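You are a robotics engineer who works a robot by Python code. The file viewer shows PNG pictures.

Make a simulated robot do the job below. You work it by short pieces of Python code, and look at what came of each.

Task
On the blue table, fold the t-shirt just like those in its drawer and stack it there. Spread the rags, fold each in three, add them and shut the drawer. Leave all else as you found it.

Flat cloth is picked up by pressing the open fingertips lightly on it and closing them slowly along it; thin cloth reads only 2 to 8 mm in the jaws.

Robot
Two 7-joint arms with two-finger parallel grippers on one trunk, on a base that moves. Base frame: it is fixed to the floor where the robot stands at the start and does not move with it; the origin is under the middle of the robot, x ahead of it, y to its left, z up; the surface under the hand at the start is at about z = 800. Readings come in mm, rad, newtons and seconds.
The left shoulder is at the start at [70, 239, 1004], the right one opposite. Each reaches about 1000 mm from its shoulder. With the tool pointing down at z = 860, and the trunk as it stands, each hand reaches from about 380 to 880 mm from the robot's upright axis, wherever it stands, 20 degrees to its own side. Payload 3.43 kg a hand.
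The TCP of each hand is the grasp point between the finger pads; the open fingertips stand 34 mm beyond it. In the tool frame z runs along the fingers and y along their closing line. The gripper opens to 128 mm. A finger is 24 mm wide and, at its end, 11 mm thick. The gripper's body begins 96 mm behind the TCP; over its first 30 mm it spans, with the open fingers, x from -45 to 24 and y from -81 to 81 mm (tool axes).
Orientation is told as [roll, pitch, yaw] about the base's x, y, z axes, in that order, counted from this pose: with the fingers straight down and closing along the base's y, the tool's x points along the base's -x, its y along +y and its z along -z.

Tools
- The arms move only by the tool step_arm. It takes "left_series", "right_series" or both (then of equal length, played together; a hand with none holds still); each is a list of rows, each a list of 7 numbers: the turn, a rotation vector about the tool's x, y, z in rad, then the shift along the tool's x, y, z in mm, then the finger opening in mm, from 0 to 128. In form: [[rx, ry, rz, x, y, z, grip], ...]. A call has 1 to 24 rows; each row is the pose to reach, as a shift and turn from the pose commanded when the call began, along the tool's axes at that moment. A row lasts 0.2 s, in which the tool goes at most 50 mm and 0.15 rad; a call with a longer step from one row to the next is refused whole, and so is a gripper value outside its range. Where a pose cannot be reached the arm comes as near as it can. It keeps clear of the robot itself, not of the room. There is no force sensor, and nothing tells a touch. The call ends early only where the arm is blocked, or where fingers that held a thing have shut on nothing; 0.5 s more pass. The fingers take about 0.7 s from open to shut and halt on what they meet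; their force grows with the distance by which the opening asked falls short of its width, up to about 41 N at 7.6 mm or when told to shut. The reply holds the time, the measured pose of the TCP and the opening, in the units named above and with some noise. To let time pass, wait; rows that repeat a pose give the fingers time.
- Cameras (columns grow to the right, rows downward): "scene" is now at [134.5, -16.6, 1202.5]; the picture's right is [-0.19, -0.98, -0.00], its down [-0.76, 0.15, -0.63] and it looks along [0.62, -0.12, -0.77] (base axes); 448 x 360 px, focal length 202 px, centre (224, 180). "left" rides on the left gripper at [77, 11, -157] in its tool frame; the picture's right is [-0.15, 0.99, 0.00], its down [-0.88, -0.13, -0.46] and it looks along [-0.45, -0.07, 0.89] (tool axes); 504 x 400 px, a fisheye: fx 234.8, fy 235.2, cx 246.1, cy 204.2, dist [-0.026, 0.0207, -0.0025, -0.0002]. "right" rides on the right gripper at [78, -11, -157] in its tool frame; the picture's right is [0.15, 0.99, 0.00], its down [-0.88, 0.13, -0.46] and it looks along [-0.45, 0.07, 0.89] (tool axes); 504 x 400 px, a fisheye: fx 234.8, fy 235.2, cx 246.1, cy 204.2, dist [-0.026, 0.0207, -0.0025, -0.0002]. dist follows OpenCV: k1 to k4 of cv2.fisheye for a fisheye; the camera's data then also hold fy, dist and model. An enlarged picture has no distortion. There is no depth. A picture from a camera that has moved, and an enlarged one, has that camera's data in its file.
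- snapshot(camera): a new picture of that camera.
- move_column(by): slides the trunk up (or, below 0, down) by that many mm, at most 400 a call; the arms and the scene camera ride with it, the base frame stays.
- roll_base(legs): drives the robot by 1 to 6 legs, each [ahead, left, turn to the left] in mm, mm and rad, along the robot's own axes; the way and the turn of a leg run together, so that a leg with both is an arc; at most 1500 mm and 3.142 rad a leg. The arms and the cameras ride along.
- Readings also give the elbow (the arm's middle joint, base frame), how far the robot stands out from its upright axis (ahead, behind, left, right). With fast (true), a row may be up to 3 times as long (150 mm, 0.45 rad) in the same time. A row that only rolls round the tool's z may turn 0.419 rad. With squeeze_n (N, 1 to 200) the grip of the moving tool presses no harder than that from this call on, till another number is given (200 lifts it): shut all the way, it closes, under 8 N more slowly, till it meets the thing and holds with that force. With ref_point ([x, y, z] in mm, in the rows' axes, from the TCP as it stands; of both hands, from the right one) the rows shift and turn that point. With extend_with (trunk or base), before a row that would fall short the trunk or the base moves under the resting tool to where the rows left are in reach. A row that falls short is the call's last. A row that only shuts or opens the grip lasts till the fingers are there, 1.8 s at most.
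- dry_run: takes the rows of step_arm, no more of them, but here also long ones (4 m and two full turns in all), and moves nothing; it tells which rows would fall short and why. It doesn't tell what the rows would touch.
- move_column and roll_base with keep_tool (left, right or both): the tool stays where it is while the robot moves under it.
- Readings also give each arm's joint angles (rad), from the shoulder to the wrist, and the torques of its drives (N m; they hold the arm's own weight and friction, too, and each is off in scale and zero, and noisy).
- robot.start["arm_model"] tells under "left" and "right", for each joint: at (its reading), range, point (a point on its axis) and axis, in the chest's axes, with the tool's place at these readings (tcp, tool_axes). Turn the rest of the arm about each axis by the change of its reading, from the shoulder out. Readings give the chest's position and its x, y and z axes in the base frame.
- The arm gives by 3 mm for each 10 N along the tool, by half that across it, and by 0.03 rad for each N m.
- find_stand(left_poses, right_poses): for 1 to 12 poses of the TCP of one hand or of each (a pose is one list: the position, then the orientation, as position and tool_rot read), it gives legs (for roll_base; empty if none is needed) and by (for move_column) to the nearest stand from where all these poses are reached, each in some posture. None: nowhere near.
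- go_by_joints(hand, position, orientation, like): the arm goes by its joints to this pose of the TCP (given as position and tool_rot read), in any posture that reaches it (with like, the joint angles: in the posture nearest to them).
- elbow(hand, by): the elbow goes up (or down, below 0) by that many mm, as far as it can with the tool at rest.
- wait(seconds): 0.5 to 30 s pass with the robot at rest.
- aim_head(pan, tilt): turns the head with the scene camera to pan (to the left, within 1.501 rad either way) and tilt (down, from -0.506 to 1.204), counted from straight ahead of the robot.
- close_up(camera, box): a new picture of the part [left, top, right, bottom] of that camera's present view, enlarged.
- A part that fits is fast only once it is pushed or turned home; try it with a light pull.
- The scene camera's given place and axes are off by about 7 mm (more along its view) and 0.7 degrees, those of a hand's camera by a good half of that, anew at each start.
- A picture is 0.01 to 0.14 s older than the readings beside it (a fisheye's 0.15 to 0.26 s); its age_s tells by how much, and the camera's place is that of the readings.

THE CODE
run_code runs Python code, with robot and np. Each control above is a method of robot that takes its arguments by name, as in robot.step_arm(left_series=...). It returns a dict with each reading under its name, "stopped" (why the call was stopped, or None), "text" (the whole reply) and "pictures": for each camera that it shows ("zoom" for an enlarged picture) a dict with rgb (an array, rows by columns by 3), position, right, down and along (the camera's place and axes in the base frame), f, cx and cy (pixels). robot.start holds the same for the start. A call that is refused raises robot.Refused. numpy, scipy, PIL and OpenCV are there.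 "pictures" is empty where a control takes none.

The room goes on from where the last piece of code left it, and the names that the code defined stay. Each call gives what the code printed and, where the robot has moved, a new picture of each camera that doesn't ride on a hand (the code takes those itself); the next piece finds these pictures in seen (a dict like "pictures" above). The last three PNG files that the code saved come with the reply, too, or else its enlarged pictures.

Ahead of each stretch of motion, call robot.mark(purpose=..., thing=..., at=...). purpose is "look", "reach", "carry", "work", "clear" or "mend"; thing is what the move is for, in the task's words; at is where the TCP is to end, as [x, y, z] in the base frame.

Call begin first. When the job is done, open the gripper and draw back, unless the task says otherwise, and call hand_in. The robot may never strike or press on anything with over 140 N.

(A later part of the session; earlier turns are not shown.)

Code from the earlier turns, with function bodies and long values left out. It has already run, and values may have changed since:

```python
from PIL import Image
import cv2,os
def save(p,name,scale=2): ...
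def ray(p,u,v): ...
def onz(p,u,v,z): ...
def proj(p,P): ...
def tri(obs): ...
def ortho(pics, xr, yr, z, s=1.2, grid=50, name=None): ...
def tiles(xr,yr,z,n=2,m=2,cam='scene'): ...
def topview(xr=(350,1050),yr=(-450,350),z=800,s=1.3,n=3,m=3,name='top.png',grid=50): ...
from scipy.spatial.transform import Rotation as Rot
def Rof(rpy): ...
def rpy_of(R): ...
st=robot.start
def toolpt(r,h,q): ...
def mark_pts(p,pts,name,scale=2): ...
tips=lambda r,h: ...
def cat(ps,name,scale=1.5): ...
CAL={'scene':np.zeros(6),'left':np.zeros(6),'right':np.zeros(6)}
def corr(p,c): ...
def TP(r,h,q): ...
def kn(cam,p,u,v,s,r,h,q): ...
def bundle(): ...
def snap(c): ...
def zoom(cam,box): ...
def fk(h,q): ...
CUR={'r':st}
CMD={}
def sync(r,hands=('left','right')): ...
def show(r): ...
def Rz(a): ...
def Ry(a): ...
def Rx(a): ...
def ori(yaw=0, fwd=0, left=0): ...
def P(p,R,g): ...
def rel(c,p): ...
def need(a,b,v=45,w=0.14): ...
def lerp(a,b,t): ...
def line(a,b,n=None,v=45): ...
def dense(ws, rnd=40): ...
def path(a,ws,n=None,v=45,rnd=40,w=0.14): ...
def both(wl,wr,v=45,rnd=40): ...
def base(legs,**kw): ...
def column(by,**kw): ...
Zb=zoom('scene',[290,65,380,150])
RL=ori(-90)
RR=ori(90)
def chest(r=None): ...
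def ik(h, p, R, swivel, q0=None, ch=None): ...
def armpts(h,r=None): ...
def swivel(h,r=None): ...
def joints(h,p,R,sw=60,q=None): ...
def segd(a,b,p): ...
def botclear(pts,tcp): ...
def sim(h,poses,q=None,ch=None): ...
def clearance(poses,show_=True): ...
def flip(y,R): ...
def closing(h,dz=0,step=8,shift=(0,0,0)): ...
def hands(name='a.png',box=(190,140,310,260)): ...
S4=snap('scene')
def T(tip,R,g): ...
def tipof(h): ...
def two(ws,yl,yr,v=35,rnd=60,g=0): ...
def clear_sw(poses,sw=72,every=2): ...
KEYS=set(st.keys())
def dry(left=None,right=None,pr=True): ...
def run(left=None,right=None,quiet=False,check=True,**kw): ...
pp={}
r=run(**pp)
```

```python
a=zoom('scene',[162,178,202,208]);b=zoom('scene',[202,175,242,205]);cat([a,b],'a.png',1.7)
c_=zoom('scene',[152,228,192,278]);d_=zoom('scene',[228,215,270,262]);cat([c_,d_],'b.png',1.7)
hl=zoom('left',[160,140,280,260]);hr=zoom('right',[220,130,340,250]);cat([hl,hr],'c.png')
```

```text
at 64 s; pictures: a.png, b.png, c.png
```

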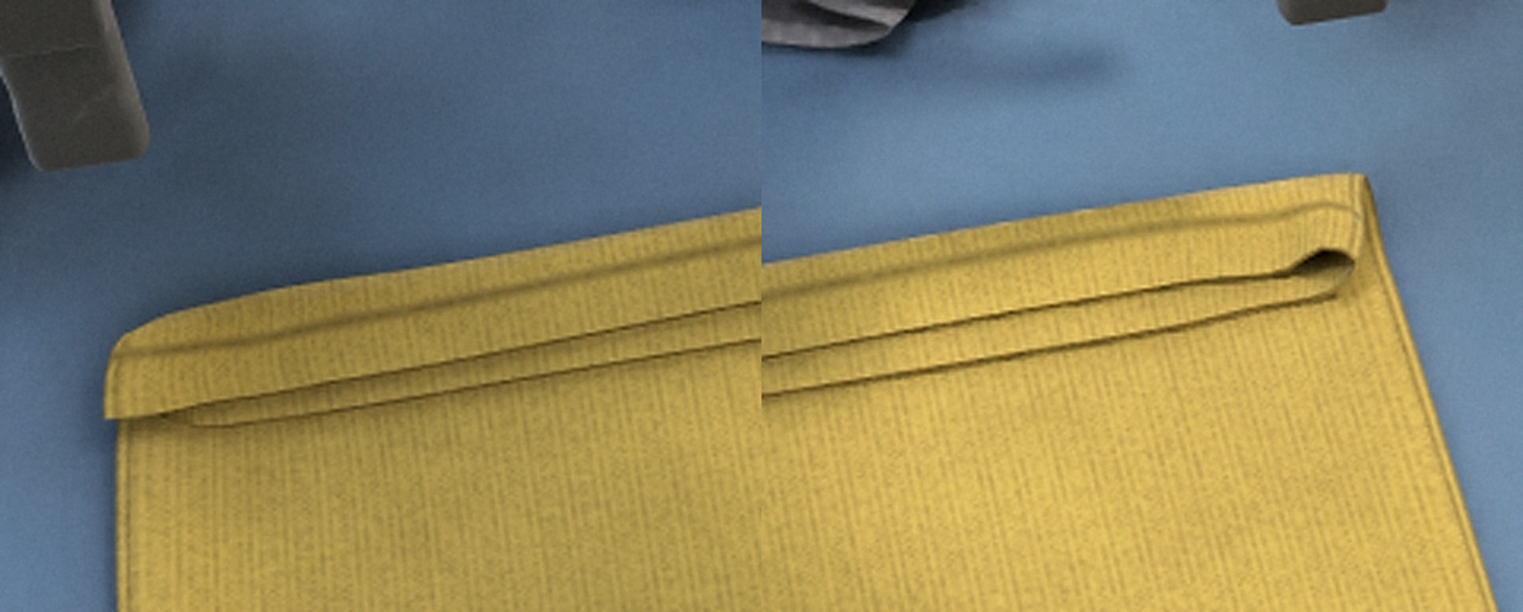

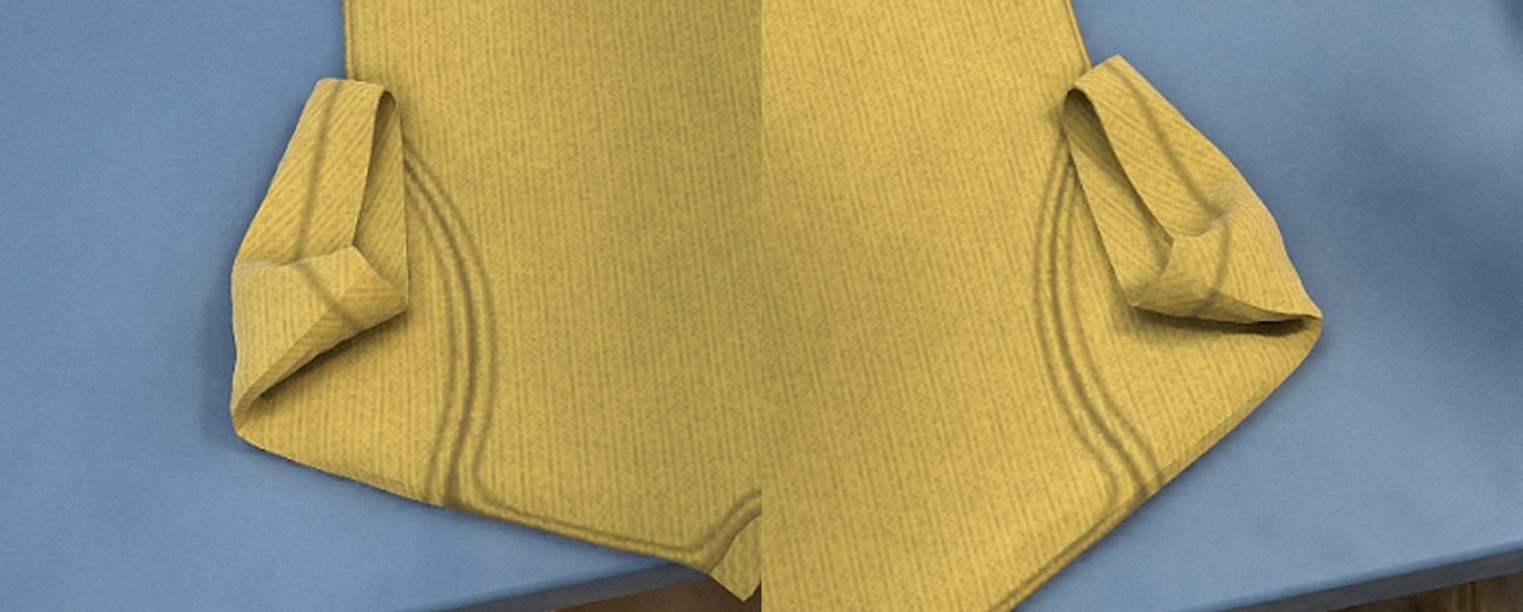

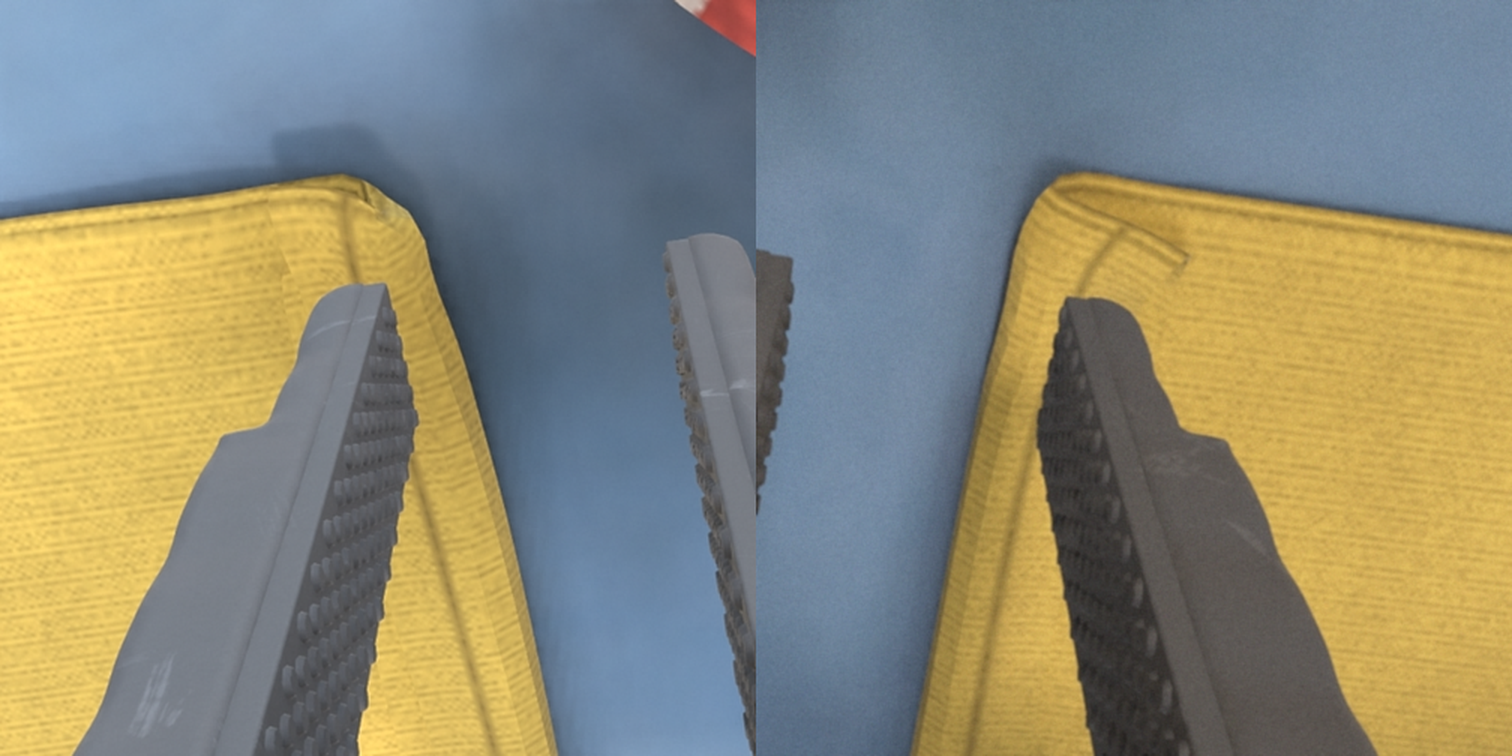

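```python
KEYS|={"left joints allow a turn about the tool's z of","right joints allow a turn about the tool's z of"}
def run(left=None,right=None,quiet=False,check=True,**kw):
    S={h:s for h,s in(('left',left),('right',right)) if s};n=max(len(s) for s in S.values())
    S={h:s+[s[-1]]*(n-len(s)) for h,s in S.items()};k=int(np.ceil(n/24));cuts=np.linspace(0,n,k+1).round().astype(int)
    if check and not dry(**S,pr=False): raise RuntimeError('dry run falls short; nothing moved')
    for i,j in zip(cuts[:-1],cuts[1:]):
        r=robot.step_arm(**{h+'_series':[rel(CMD[h],p) for p in s[i:j]] for h,s in S.items()},**kw)
        for h,s in S.items(): CMD[h]=s[j-1]
        CUR['r']=r;extra={k:v for k,v in r.items() if k not in KEYS}
        if extra: print('NOTE',extra)
        if r['stopped'] or 'short' in str(extra) or 'out of reach' in str(extra):
            print('STOPPED',r['stopped']);sync(r,S.keys());show(r);raise RuntimeError('stopped')
    if not quiet: show(r);print('  swivel',round(swivel('left')),round(swivel('right')),'bottle',round(botclear(armpts('right'),CMD['right'][0])))
    return r
sync(CUR['r'])
robot.mark(purpose='mend',thing='t-shirt hem',at=[797,-200,841])
pp={}
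for h,y,R in(('left',45,RL),('right',-200,RR)):
    a=path(CMD[h],[T([700,y,835],R,0),T([702,y,807],R,0)],n=5,rnd=15)
    b=line(a[-1],T([797,y,806.5],R,0),7)
    pp[h]=a+[a[-1]]+b+line(b[-1],T([795,y,850],R,0),2)
r=run(**pp)
pics,raw=topview((330,950),(-420,260),803,s=1.4)
```

```text
t 67.6 stopped None base [57.9, -47.6, -0.009] chest z 1324.4
  left [795.1, 44.5, 884.2] [0.002, -0.002, -1.564] w 0.0 elb [555.0, 240.0, 1272.0] q [1.48, 0.19, -2.06, 1.01, 1.78, -1.09, -0.76] dev [0.1, -0.5, 0.2]
  right [795.1, -200.5, 883.5] [0.002, 0.0, 1.571] w 0.0 elb [545.0, -377.0, 1277.0] q [1.5, 0.27, -2.08, 1.04, 1.78, -1.08, -0.84] dev [0.1, -0.5, -0.5]
  swivel 65 64 bottle 89
at 68 s; pictures: scene, top.png
```

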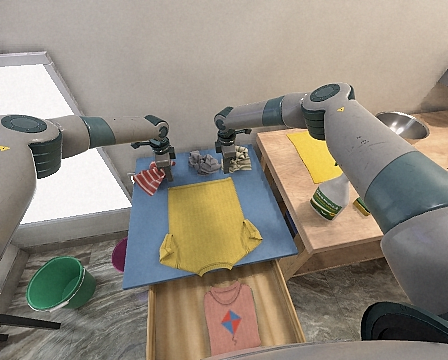

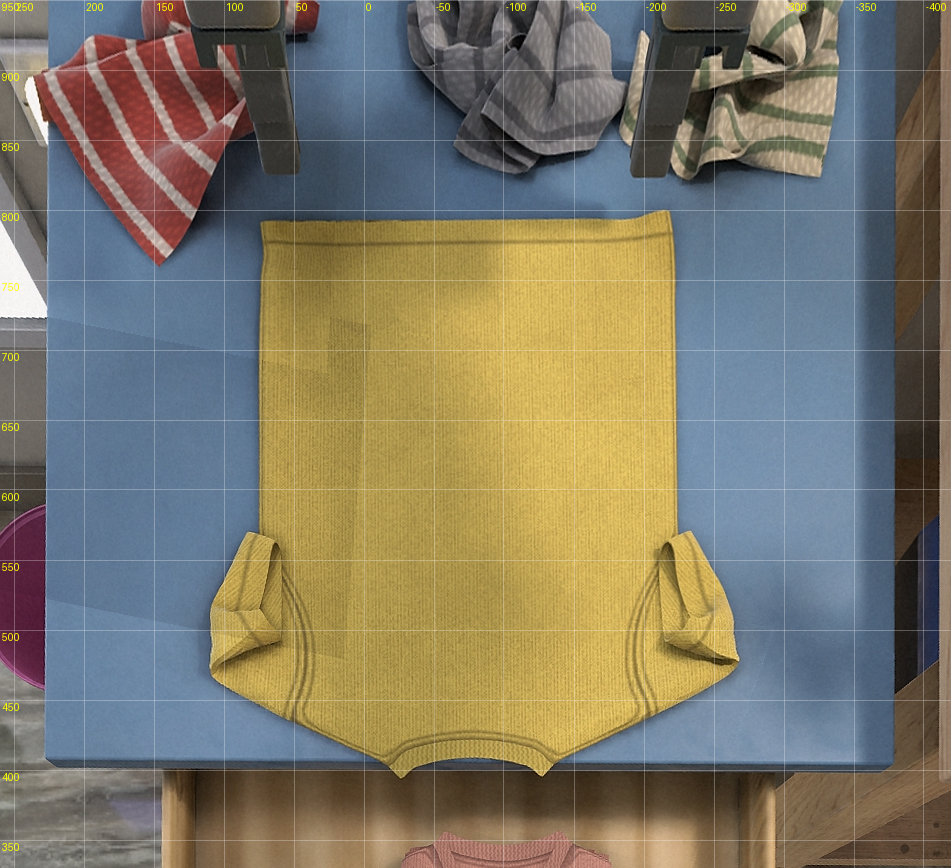

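```python
robot.mark(purpose='work',thing='t-shirt sleeves (smooth out)',at=[540,-305,841])
pp={};yc=-75
for h,s,R in(('left',1,RL),('right',-1,RR)):
    a=path(CMD[h],[T([560,yc+s*100,860],R,26),T([520,yc+s*102,830],R,26),T([520,yc+s*104,807],R,26)],n=8,rnd=20)
    b=line(a[-1],T([536,yc+s*226,806.5],R,26),8)
    pp[h]=a+b+line(b[-1],T([538,yc+s*228,850],R,26),2)
clear_sw(pp['right'],68)
r=run(**pp)
pics,raw=topview((330,950),(-420,260),803,s=1.4);cat([snap('left'),snap('right')],'a.png')
```

```text
bottle clearance/ik err at swivel 68 [(71, 0), (63, 0), (60, 0), (45, 0), (14, 0), (-3, 0), (-14, 0), (-22, 0), (-15, 0), (-2, 0)]
t 72.6 stopped None base [57.9, -47.6, -0.009] chest z 1324.7
  left [538.2, 152.1, 883.2] [-0.003, -0.005, -1.564] w 24.8 elb [480.0, 440.0, 1292.0] q [1.53, 0.69, -2.14, 2.07, 1.22, -1.07, -0.08] dev [0.2, -0.9, -0.8]
  right [538.5, -303.2, 884.5] [0.0, 0.002, 1.573] w 25.1 elb [441.0, -580.0, 1293.0] q [1.52, 0.8, -2.13, 2.07, 1.22, -1.07, -0.22] dev [0.5, -0.2, 0.5]
  swivel 68 68 bottle 1
at 73 s; pictures: scene, top.png, a.png
```

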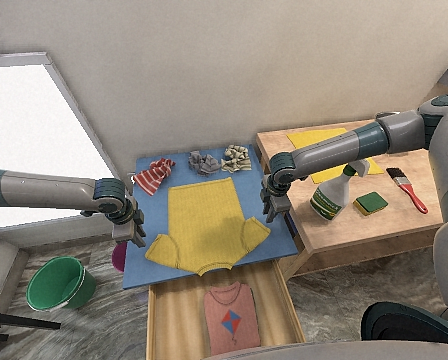

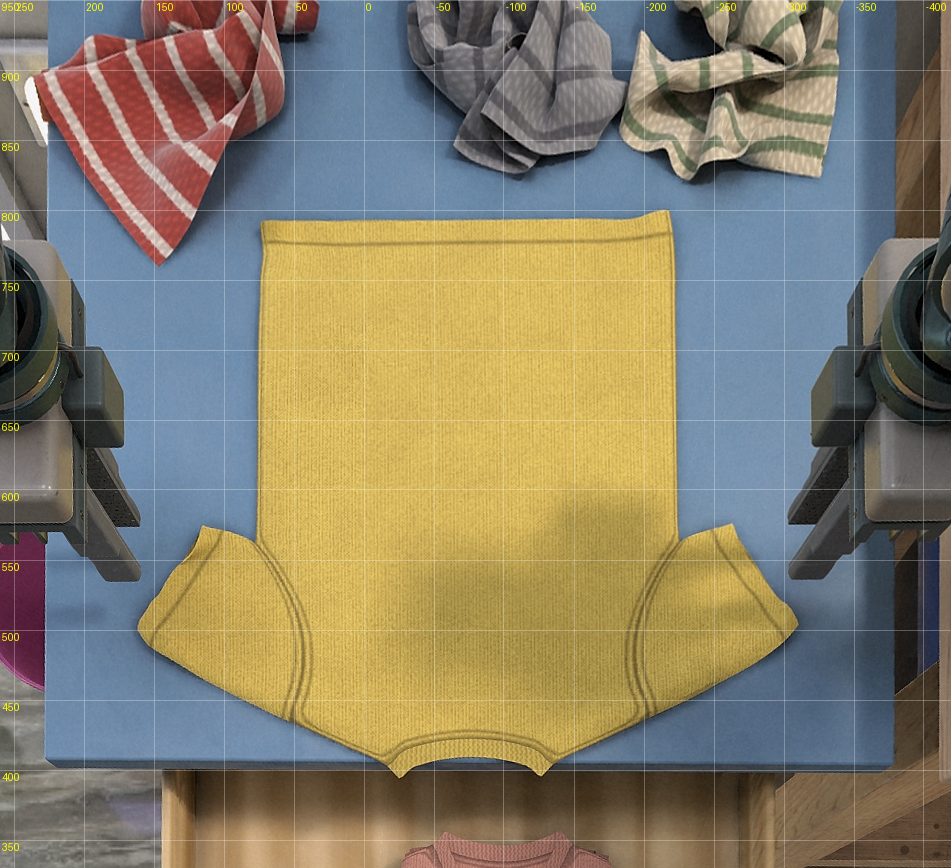

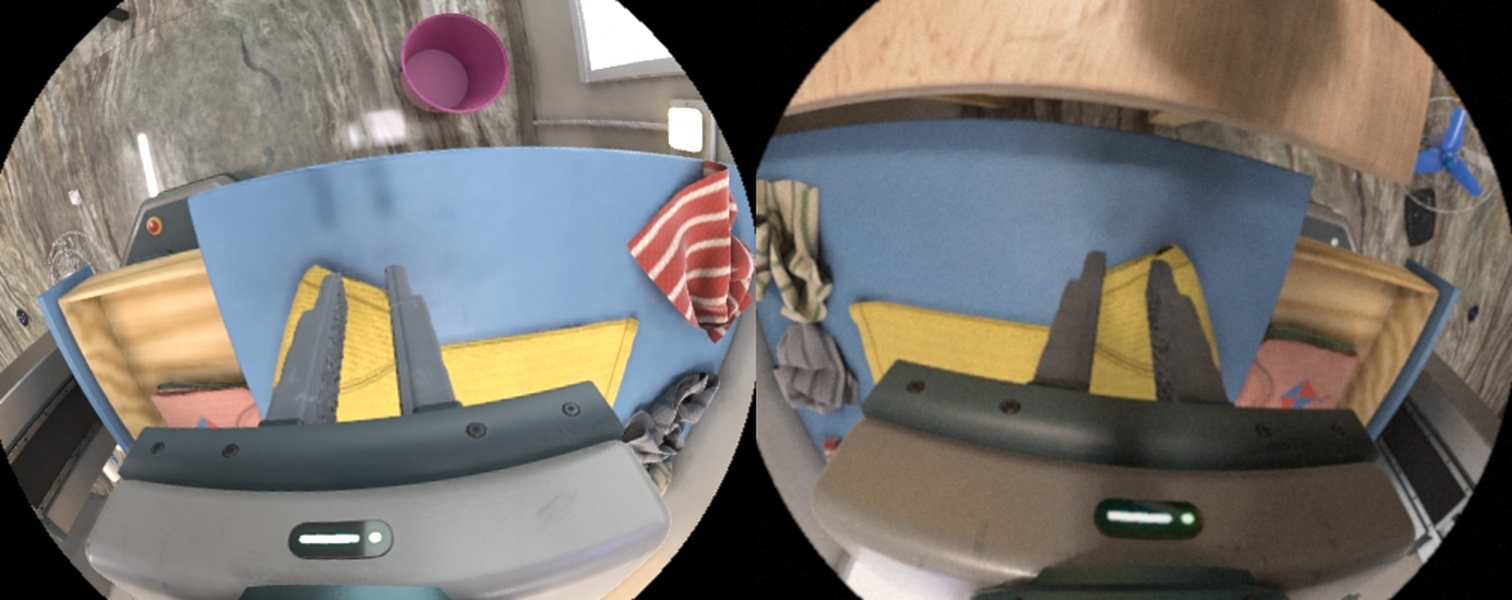

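```python
Zb2=zoom('scene',[295,135,385,230]);S5=snap('scene')
Zb3=zoom('left',[380,150,500,330]) 
Xn,_=tri([(Zb,425/2,290/2),(S4,730/2,297/2)]);print('neck',Xn,_)
Xt,_=tri([(Zb,322/2,282/2),(S4,697/2,287/2)]);print('trigger',Xt,_)
Xh,_=tri([(Zb,400/2,110/2),(S4,727/2,243/2)]);print('head front top',Xh,_)
Xk,_=tri([(Zb,545/2,182/2),(S4,776/2,273/2)]);print('head back top',Xk,_)
b0=onz(S4,675/2,412/2,875)
mark_pts(Zb2,[Xn,Xt,Xh,Xk,b0]+list(armpts('right')),'a.png')
mark_pts(S4,[Xn,Xt,Xh,Xk,b0],'b.png')
```

```text
neck [ 515.2 -500.9 1093.1] [1.2, 1.2]
trigger [ 554.6 -484.4 1078.7] [3.1, 3.1]
head front top [ 553.1 -488.2 1149.6] [2.7, 2.7]
head back top [ 494.  -514.1 1145.7] [1.5, 1.5]
at 73 s; pictures: a.png, b.png
```

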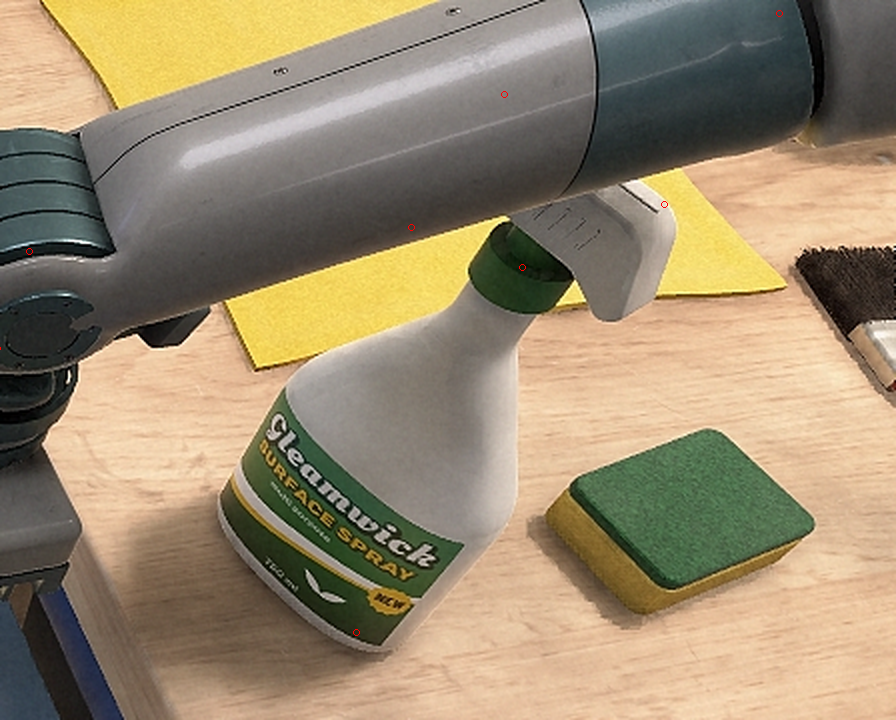

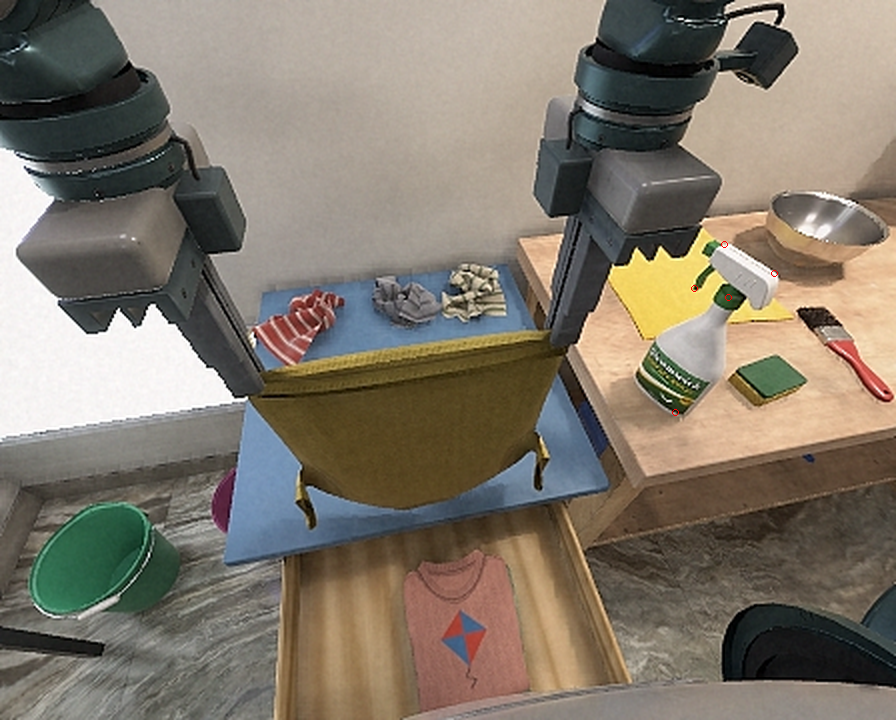

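```python
BOTP=[(np.array(p,float),r_) for p,r_ in (([565,-483,1135],16),([540,-494,1135],16),([515,-505,1135],16),([492,-515,1132],17),([554,-485,1085],12),([515,-503,1080],22),([515,-503,1010],48),([515,-503,950],48),([515,-503,900],48))]
def botclear(pts,tcp,R=None):
    segs=[(pts[1],pts[3],62),(pts[3],pts[4],58),(pts[4],pts[5],48),(pts[5],pts[5]+(np.array(tcp)-pts[5])*.4,55)]
    if R is not None:
        t=np.array(tcp);segs+=[(t+R@[-10,-70,-115],t+R@[-10,70,-115],40),(t+R@[40,0,-180],t+R@[85,0,-165],32)]
    return min(segd(a,b,p)-ra-rb for a,b,ra in segs for p,rb in BOTP)
def clear_sw(poses,sw=70,every=2,pr=True):
    q=CUR['r']['right_joint angles'];out=[]
    for p in poses[::every]+[poses[-1]]:
        q,pts,err=ik('right',p[0],p[1],sw,q0=q);out.append(round(botclear(pts,p[0],p[1])))
    if pr: print('bottle clearance at swivel',sw,out)
    return min(out)
clear_sw(pp['right'],68)
_run=run
def run(left=None,right=None,**kw):
    if right and clear_sw(right,max(70,swivel('right')),3,False)<20: clear_sw(right,70,1);raise RuntimeError('too near the bottle; nothing moved')
    return _run(left,right,**kw)
def handortho(h,xr,yr,z,s=1.5,n=2,m=2,name=None,grid=50):
    pics=tiles(xr,yr,z,n,m,cam=h);ortho(pics[:1],xr,yr,z,s,grid,name or 'h.png');return pics
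L5=snap('left');R5=snap('right')
ortho([L5],(380,850),(-100,250),803,s=2,name='a.png');ortho([R5],(380,850),(-400,-50),803,s=2,name='b.png')
cat([np.array(Image.open('a.png')),np.array(Image.open('b.png'))],'a.png',1);os.remove('b.png')
```

```text
bottle clearance at swivel 68 [83, 75, 73, 60, 33, 16, 1, -11, 5, 22]
at 73 s; pictures: a.png
```

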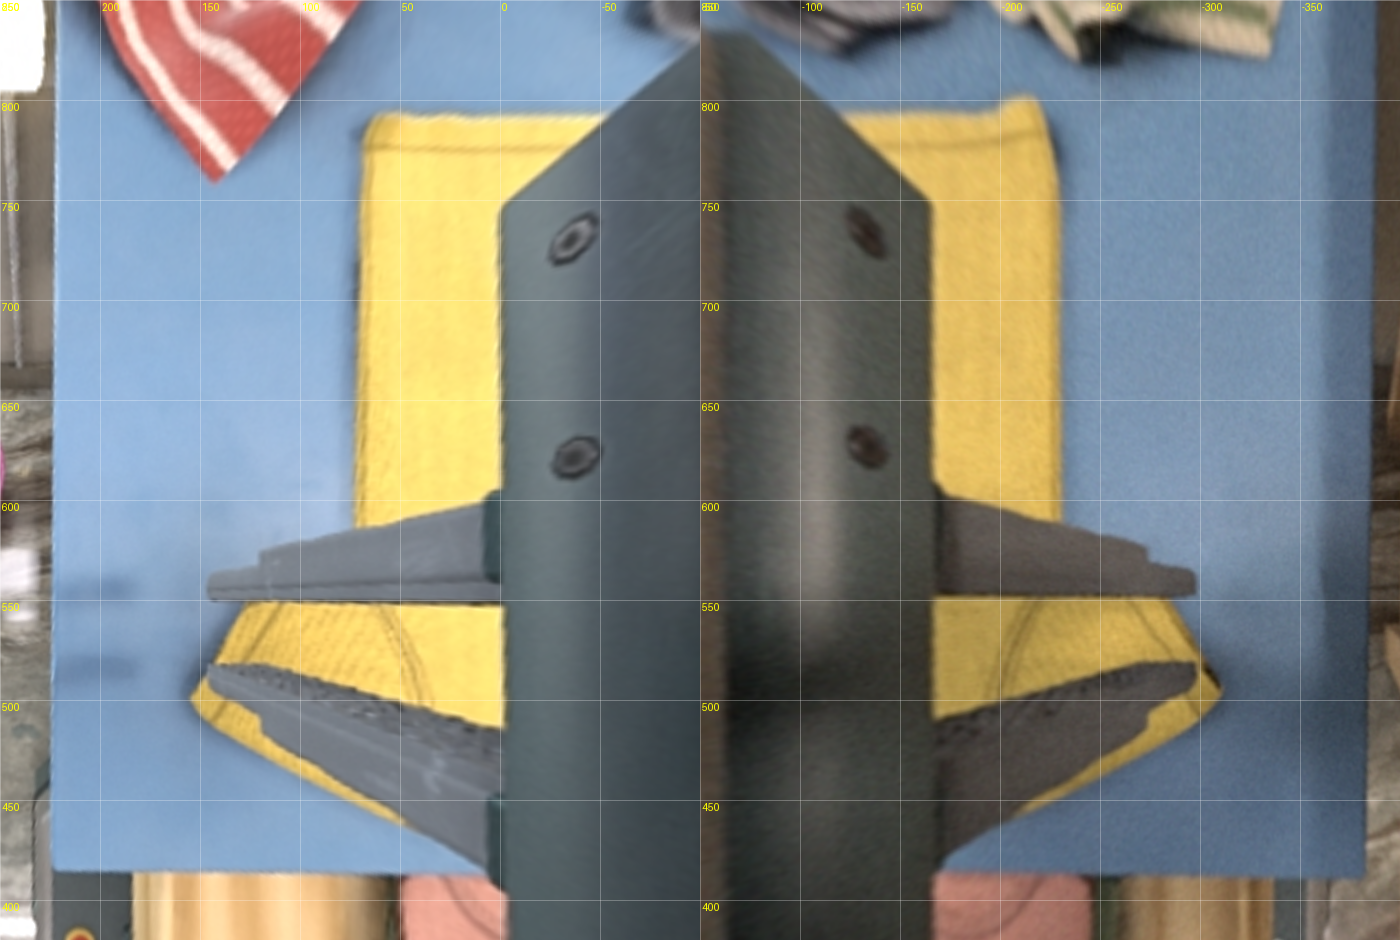

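```python
CAL['scene'][3]+=4.5
sync(CUR['r'])
RV=ori(0)
robot.mark(purpose='reach',thing='t-shirt right side',at=[504,-283,835])
wl=[T([520,0,865],ori(-55),30),T([504,-283,840],RV,30),T([504,-283,801],RV,30)]
wr=[T([690,-235,870],ori(40),28),T([777,-209,840],RV,28),T([777,-209,801],RV,28)]
pr=path(CMD['right'],wr[:2],n=12,rnd=60);pl=path(CMD['left'],wl[:2],n=14,rnd=60);pr+=[pr[-1]]*2
pl+=line(pl[-1],T([504,-283,815],RV,30),1)+[T([504,-283,801],RV,30)];pr+=line(pr[-1],T([777,-209,815],RV,28),1)+[T([777,-209,801],RV,28)]
clear_sw(pr);dry(left=pl,right=pr)
for h,p in(('left',T([504,-283,801],RV,30)),('right',T([777,-209,801],RV,28))):
    q,pts,err=ik(h,p[0],p[1],62,q0=CUR['r'][h+'_joint angles']);print(h,q.round(2),pts[3].round(),err)
```

```text
bottle clearance at swivel 70 [20, 30, 40, 53, 60, 67, 72, 64, 60]
DRY every row is in reach
left [ 1.45 -0.4  -2.2   1.29  1.62 -0.98  1.71] [ 5.110e+02 -1.000e+00  1.258e+03] 0.003001917997940283
right [ 1.43  0.27 -2.12  1.03  1.77 -1.    0.73] [ 543. -377. 1248.] 2.957729843623274e-12
at 73 s; pictures: scene
```

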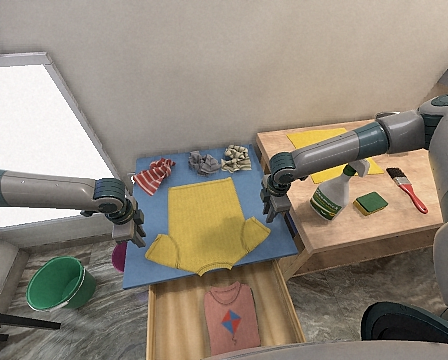

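```python
r=_run(left=pl,right=pr)
hands();save(zoom('scene',[160,150,310,290]),'b.png')
```

```text
t 76.7 stopped None base [57.9, -47.6, -0.009] chest z 1324.0
  left [502.0, -284.3, 836.9] [-0.002, -0.005, -0.002] w 29.4 elb [502.0, 43.0, 1165.0] q [1.19, -0.27, -1.84, 1.31, 1.24, -1.33, 1.68] dev [-2.0, -1.3, 1.9]
  right [777.7, -209.9, 836.2] [0.003, -0.003, -0.002] w 27.9 elb [530.0, -396.0, 1220.0] q [1.34, 0.32, -1.89, 1.05, 1.57, -1.12, 0.76] dev [0.7, -0.9, 1.2]
  swivel 94 75 bottle 48
at 77 s; pictures: scene, a.png, b.png
```

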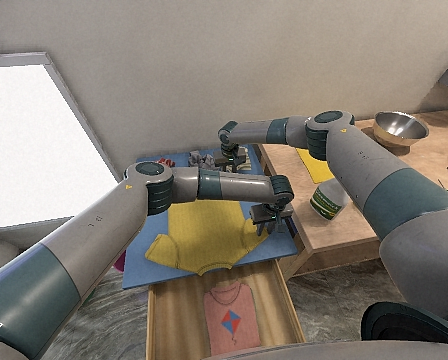

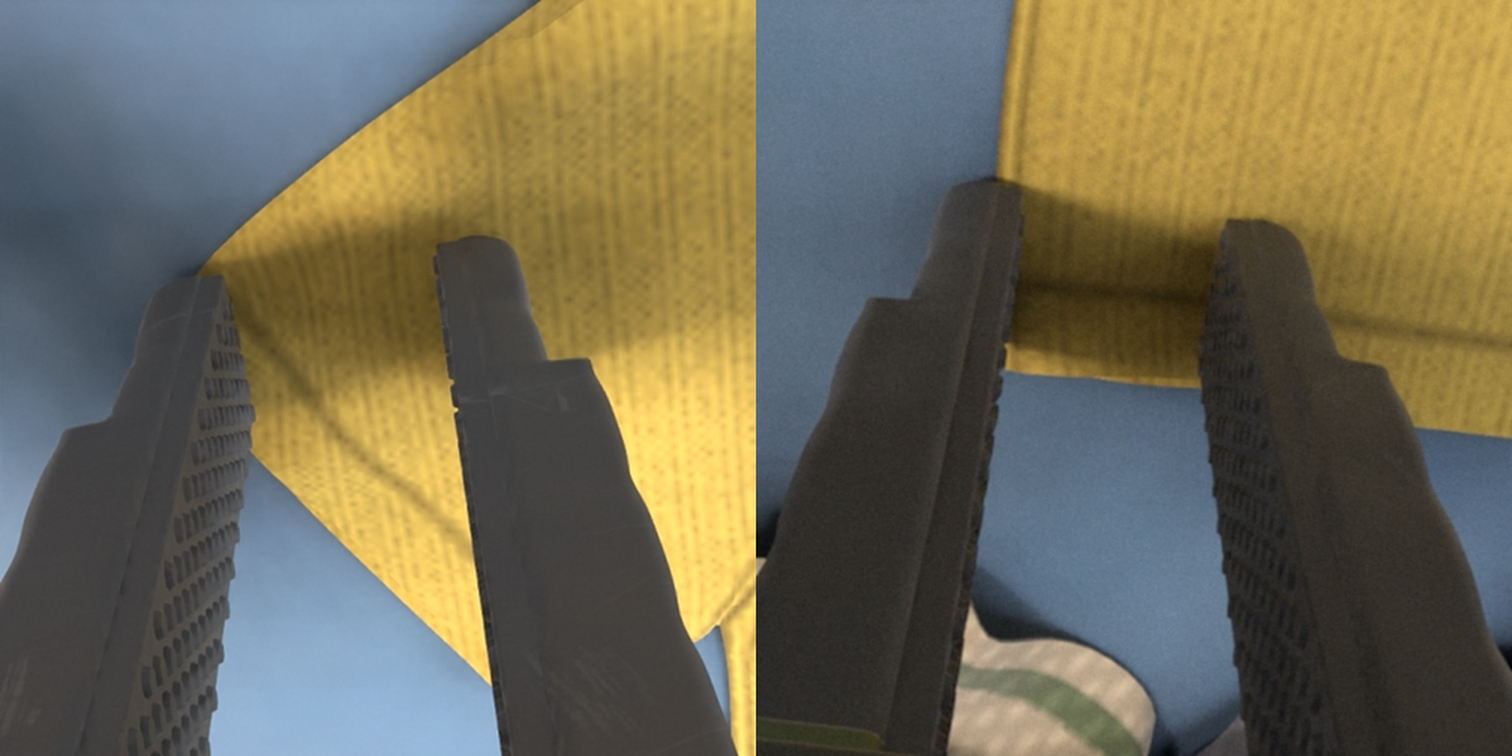

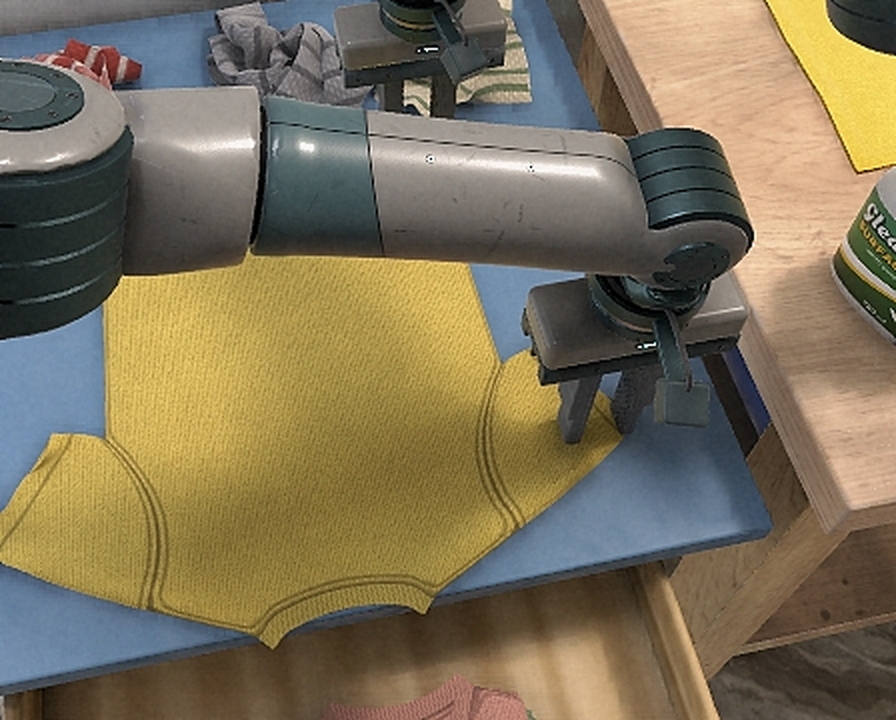

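```python
r=_run(left=closing('left',-1,7.5,(0,11,0)),right=closing('right',-1,7,(0,11,0)))
hands();
```

```text
t 78.0 stopped None base [57.9, -47.7, -0.009] chest z 1323.9
  left [501.6, -274.8, 836.9] [-0.005, -0.005, -0.003] w 2.2 elb [506.0, 54.0, 1165.0] q [1.19, -0.24, -1.84, 1.35, 1.23, -1.33, 1.69] dev [-2.4, -2.8, 2.9]
  right [777.6, -199.8, 836.2] [-0.005, -0.005, -0.005] w 1.9 elb [532.0, -386.0, 1219.0] q [1.34, 0.3, -1.89, 1.04, 1.56, -1.13, 0.78] dev [0.6, -1.8, 2.2]
  swivel 94 76 bottle 53
at 78 s; pictures: scene, a.png
```

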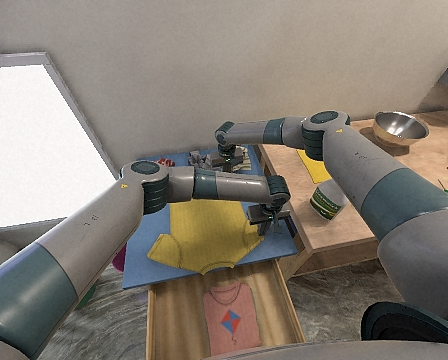

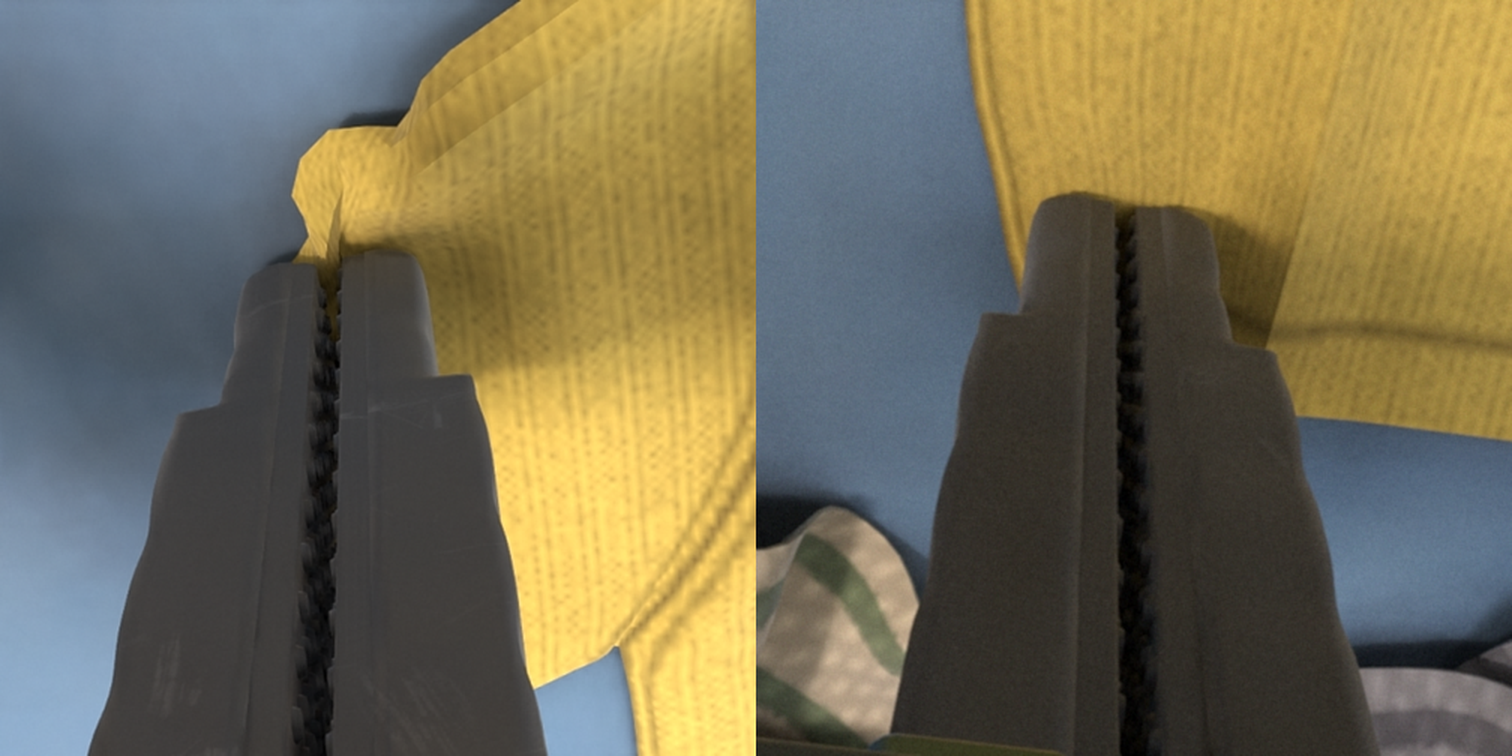

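```python
def arc(h,end,H,n,R1,g=0,xend=None):
    a=tipof(h);Ra=CMD[h][1];end=np.array(end,float);out=[]
    for t in np.linspace(0,1,n+1)[1:]:
        th=np.pi*t;u=(1-np.cos(th))/2*.7+.3*t
        p=a+(end-a)*u+[0,0,H*np.sin(th)]
        R=Ra@Rot.from_rotvec(Rot.from_matrix(Ra.T@R1).as_rotvec()*t).as_matrix();out.append(T(p,R,g))
    return out
robot.mark(purpose='work',thing='t-shirt (fold right side in)',at=[504,-47,847])
pl=arc('left',[505,-59,816],82,12,ori(0,0,-20));pr=arc('right',[777,-129,815],28,12,ori(0,0,-20))
r=run(left=pl,right=pr)
hands(box=(130,60,370,300));pics,raw=topview((330,950),(-420,260),806,s=1.4)
```

```text
t 81.8 stopped None base [57.9, -47.6, -0.009] chest z 1323.3
  left [504.3, -46.1, 848.1] [-0.347, -0.002, -0.005] w 2.2 elb [490.0, 360.0, 1158.0] q [1.16, 0.49, -1.8, 2.01, 1.02, -1.02, 1.63] dev [-0.7, 1.3, 0.2]
  right [777.2, -117.6, 846.5] [-0.349, 0.0, 0.004] w 1.9 elb [541.0, -237.0, 1216.0] q [1.35, -0.06, -2.02, 0.76, 1.49, -1.37, 0.9] dev [0.2, -0.2, -0.4]
  swivel 90 70 bottle 184
at 82 s; pictures: scene, a.png, top.png
```

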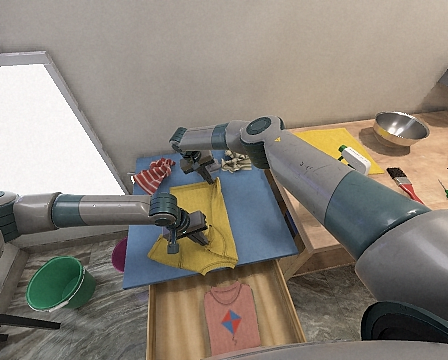

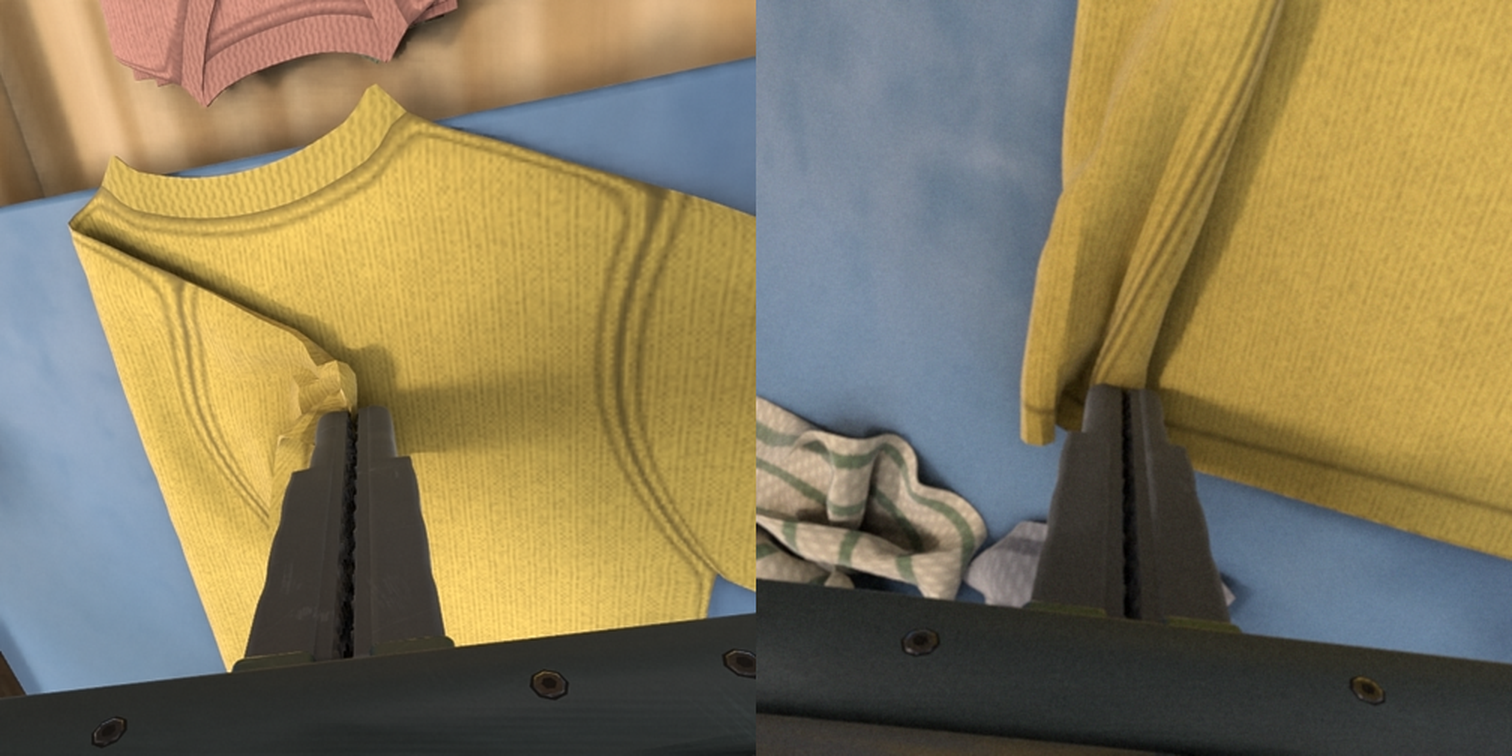

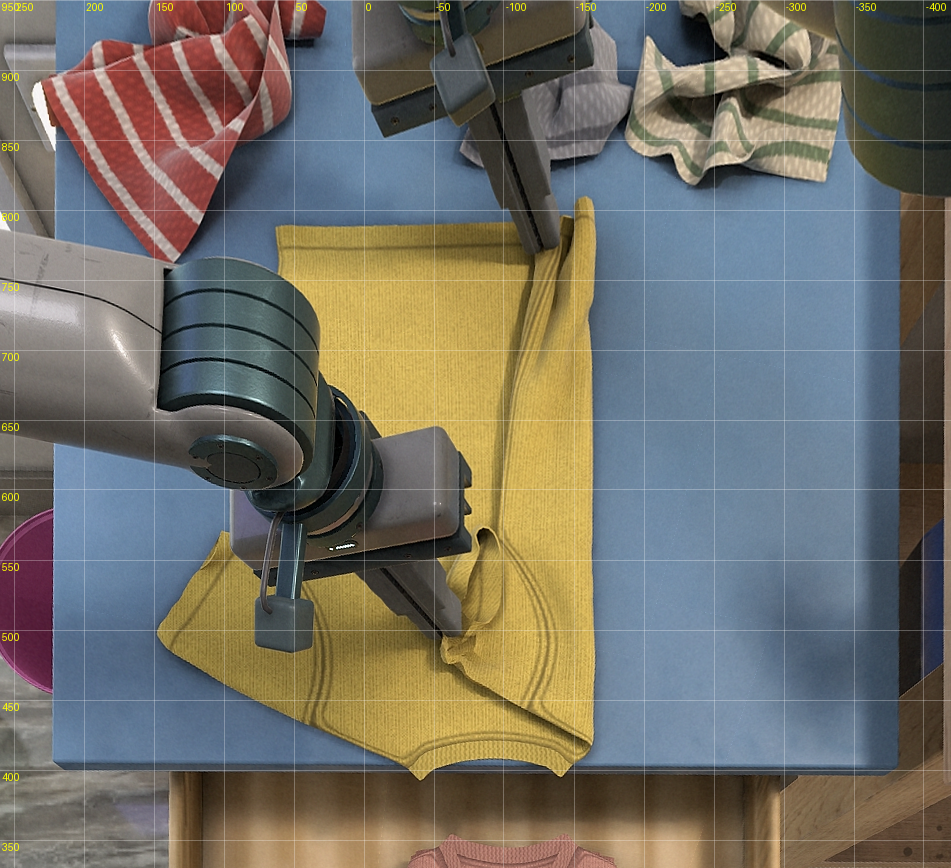

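```python
robot.mark(purpose='work',thing='t-shirt (smooth the flap)',at=[520,-10,847])
pl=[T([505,-65,816],ori(0,0,-17),0),T([505,-72,816],ori(0,0,-12),0),T([505,-72,815],ori(0,0,-6),10),T([505,-70,813],RV,20)]
pr=[T([777,-134,815],ori(0,0,-17),0),T([777,-140,815],ori(0,0,-12),0),T([777,-140,814],ori(0,0,-6),10),T([777,-138,813],RV,20)]
pl+=line(pl[-1],T([518,-8,812],RV,20),5);pr+=line(pr[-1],T([775,-88,812],RV,20),5)
pl+=path(pl[-1],[T([520,0,850],RV,20),T([600,60,880],RV,28)],n=4);pr+=path(pr[-1],[T([775,-85,850],RV,20),T([700,-130,890],RV,28)],n=4)
r=run(left=pl,right=pr)
pics,raw=topview((330,950),(-420,260),808,s=1.4);cat([snap('left'),snap('right')],'a.png')
```

```text
t 85.8 stopped None base [57.9, -47.6, -0.009] chest z 1324.1
  left [599.6, 59.7, 914.5] [0.002, -0.004, -0.007] w 28.5 elb [514.0, 373.0, 1251.0] q [1.4, 0.52, -1.82, 1.88, 1.31, -1.3, 1.42] dev [-0.4, -0.3, 0.5]
  right [699.8, -131.0, 923.6] [0.002, 0.0, 0.0] w 28.5 elb [539.0, -406.0, 1286.0] q [1.5, 0.34, -1.91, 1.49, 1.53, -1.2, 1.16] dev [-0.2, -1.0, -0.4]
  swivel 83 75 bottle 93
at 86 s; pictures: scene, top.png, a.png
```

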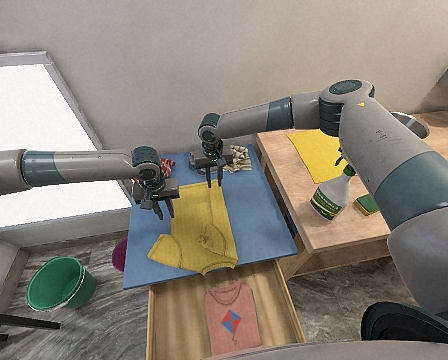

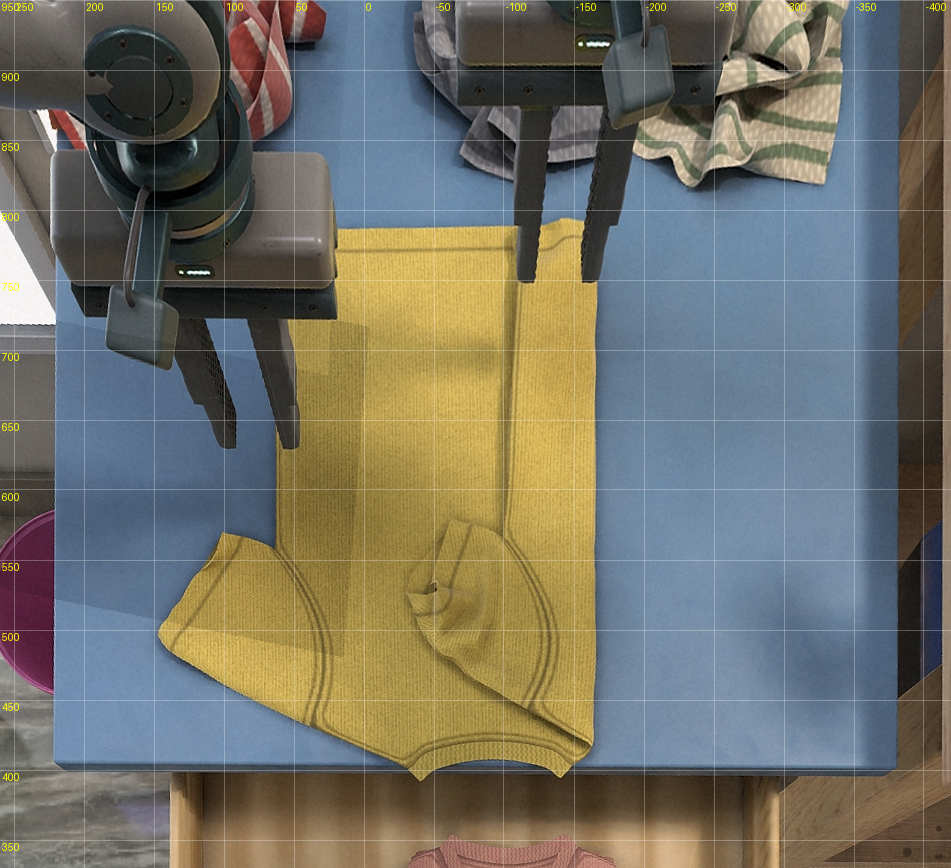

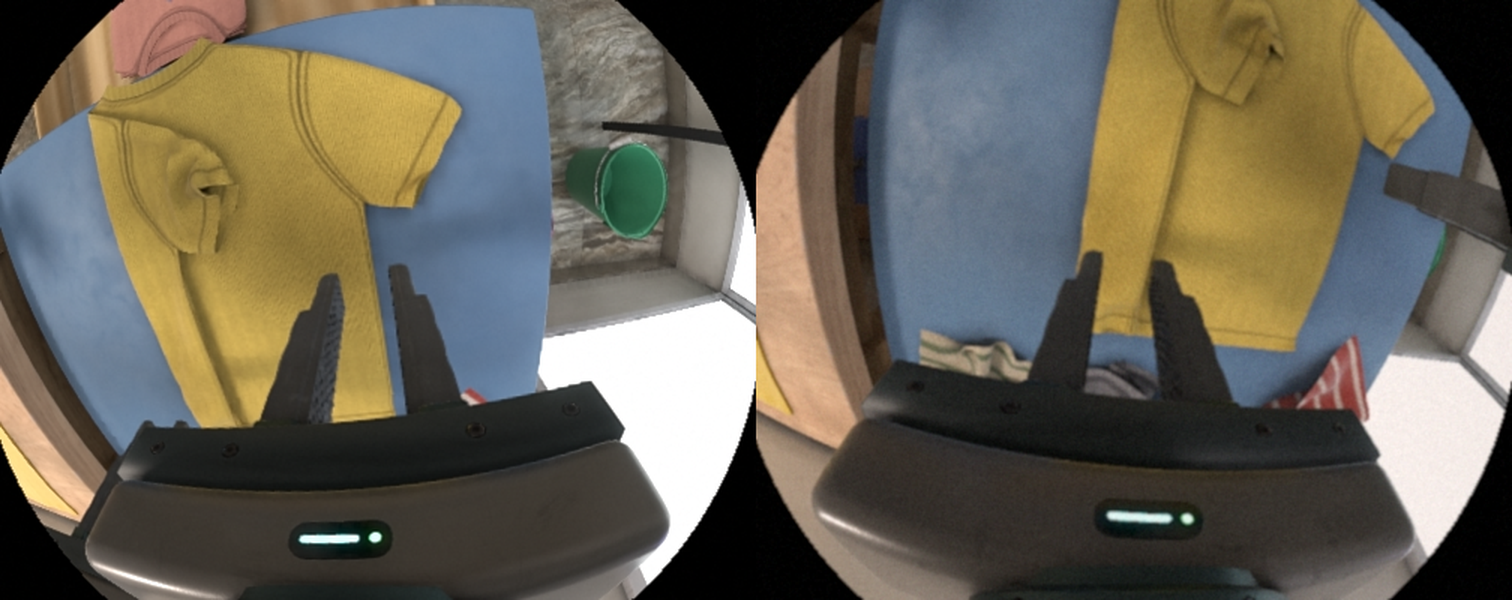

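```python
a=zoom('left',[95,85,185,175]);b=zoom('scene',[185,215,235,262]);cat([a,b],'a.png')
L6=snap('left');R6=snap('right')
ortho([L6],(380,850),(-200,200),804,s=1.8,name='b.png');ortho([R6],(380,850),(-200,200),804,s=1.8,name='c.png')
cat([np.array(Image.open('b.png')),np.array(Image.open('c.png'))],'b.png',1);os.remove('c.png')
```

```text
at 86 s; pictures: a.png, b.png
```

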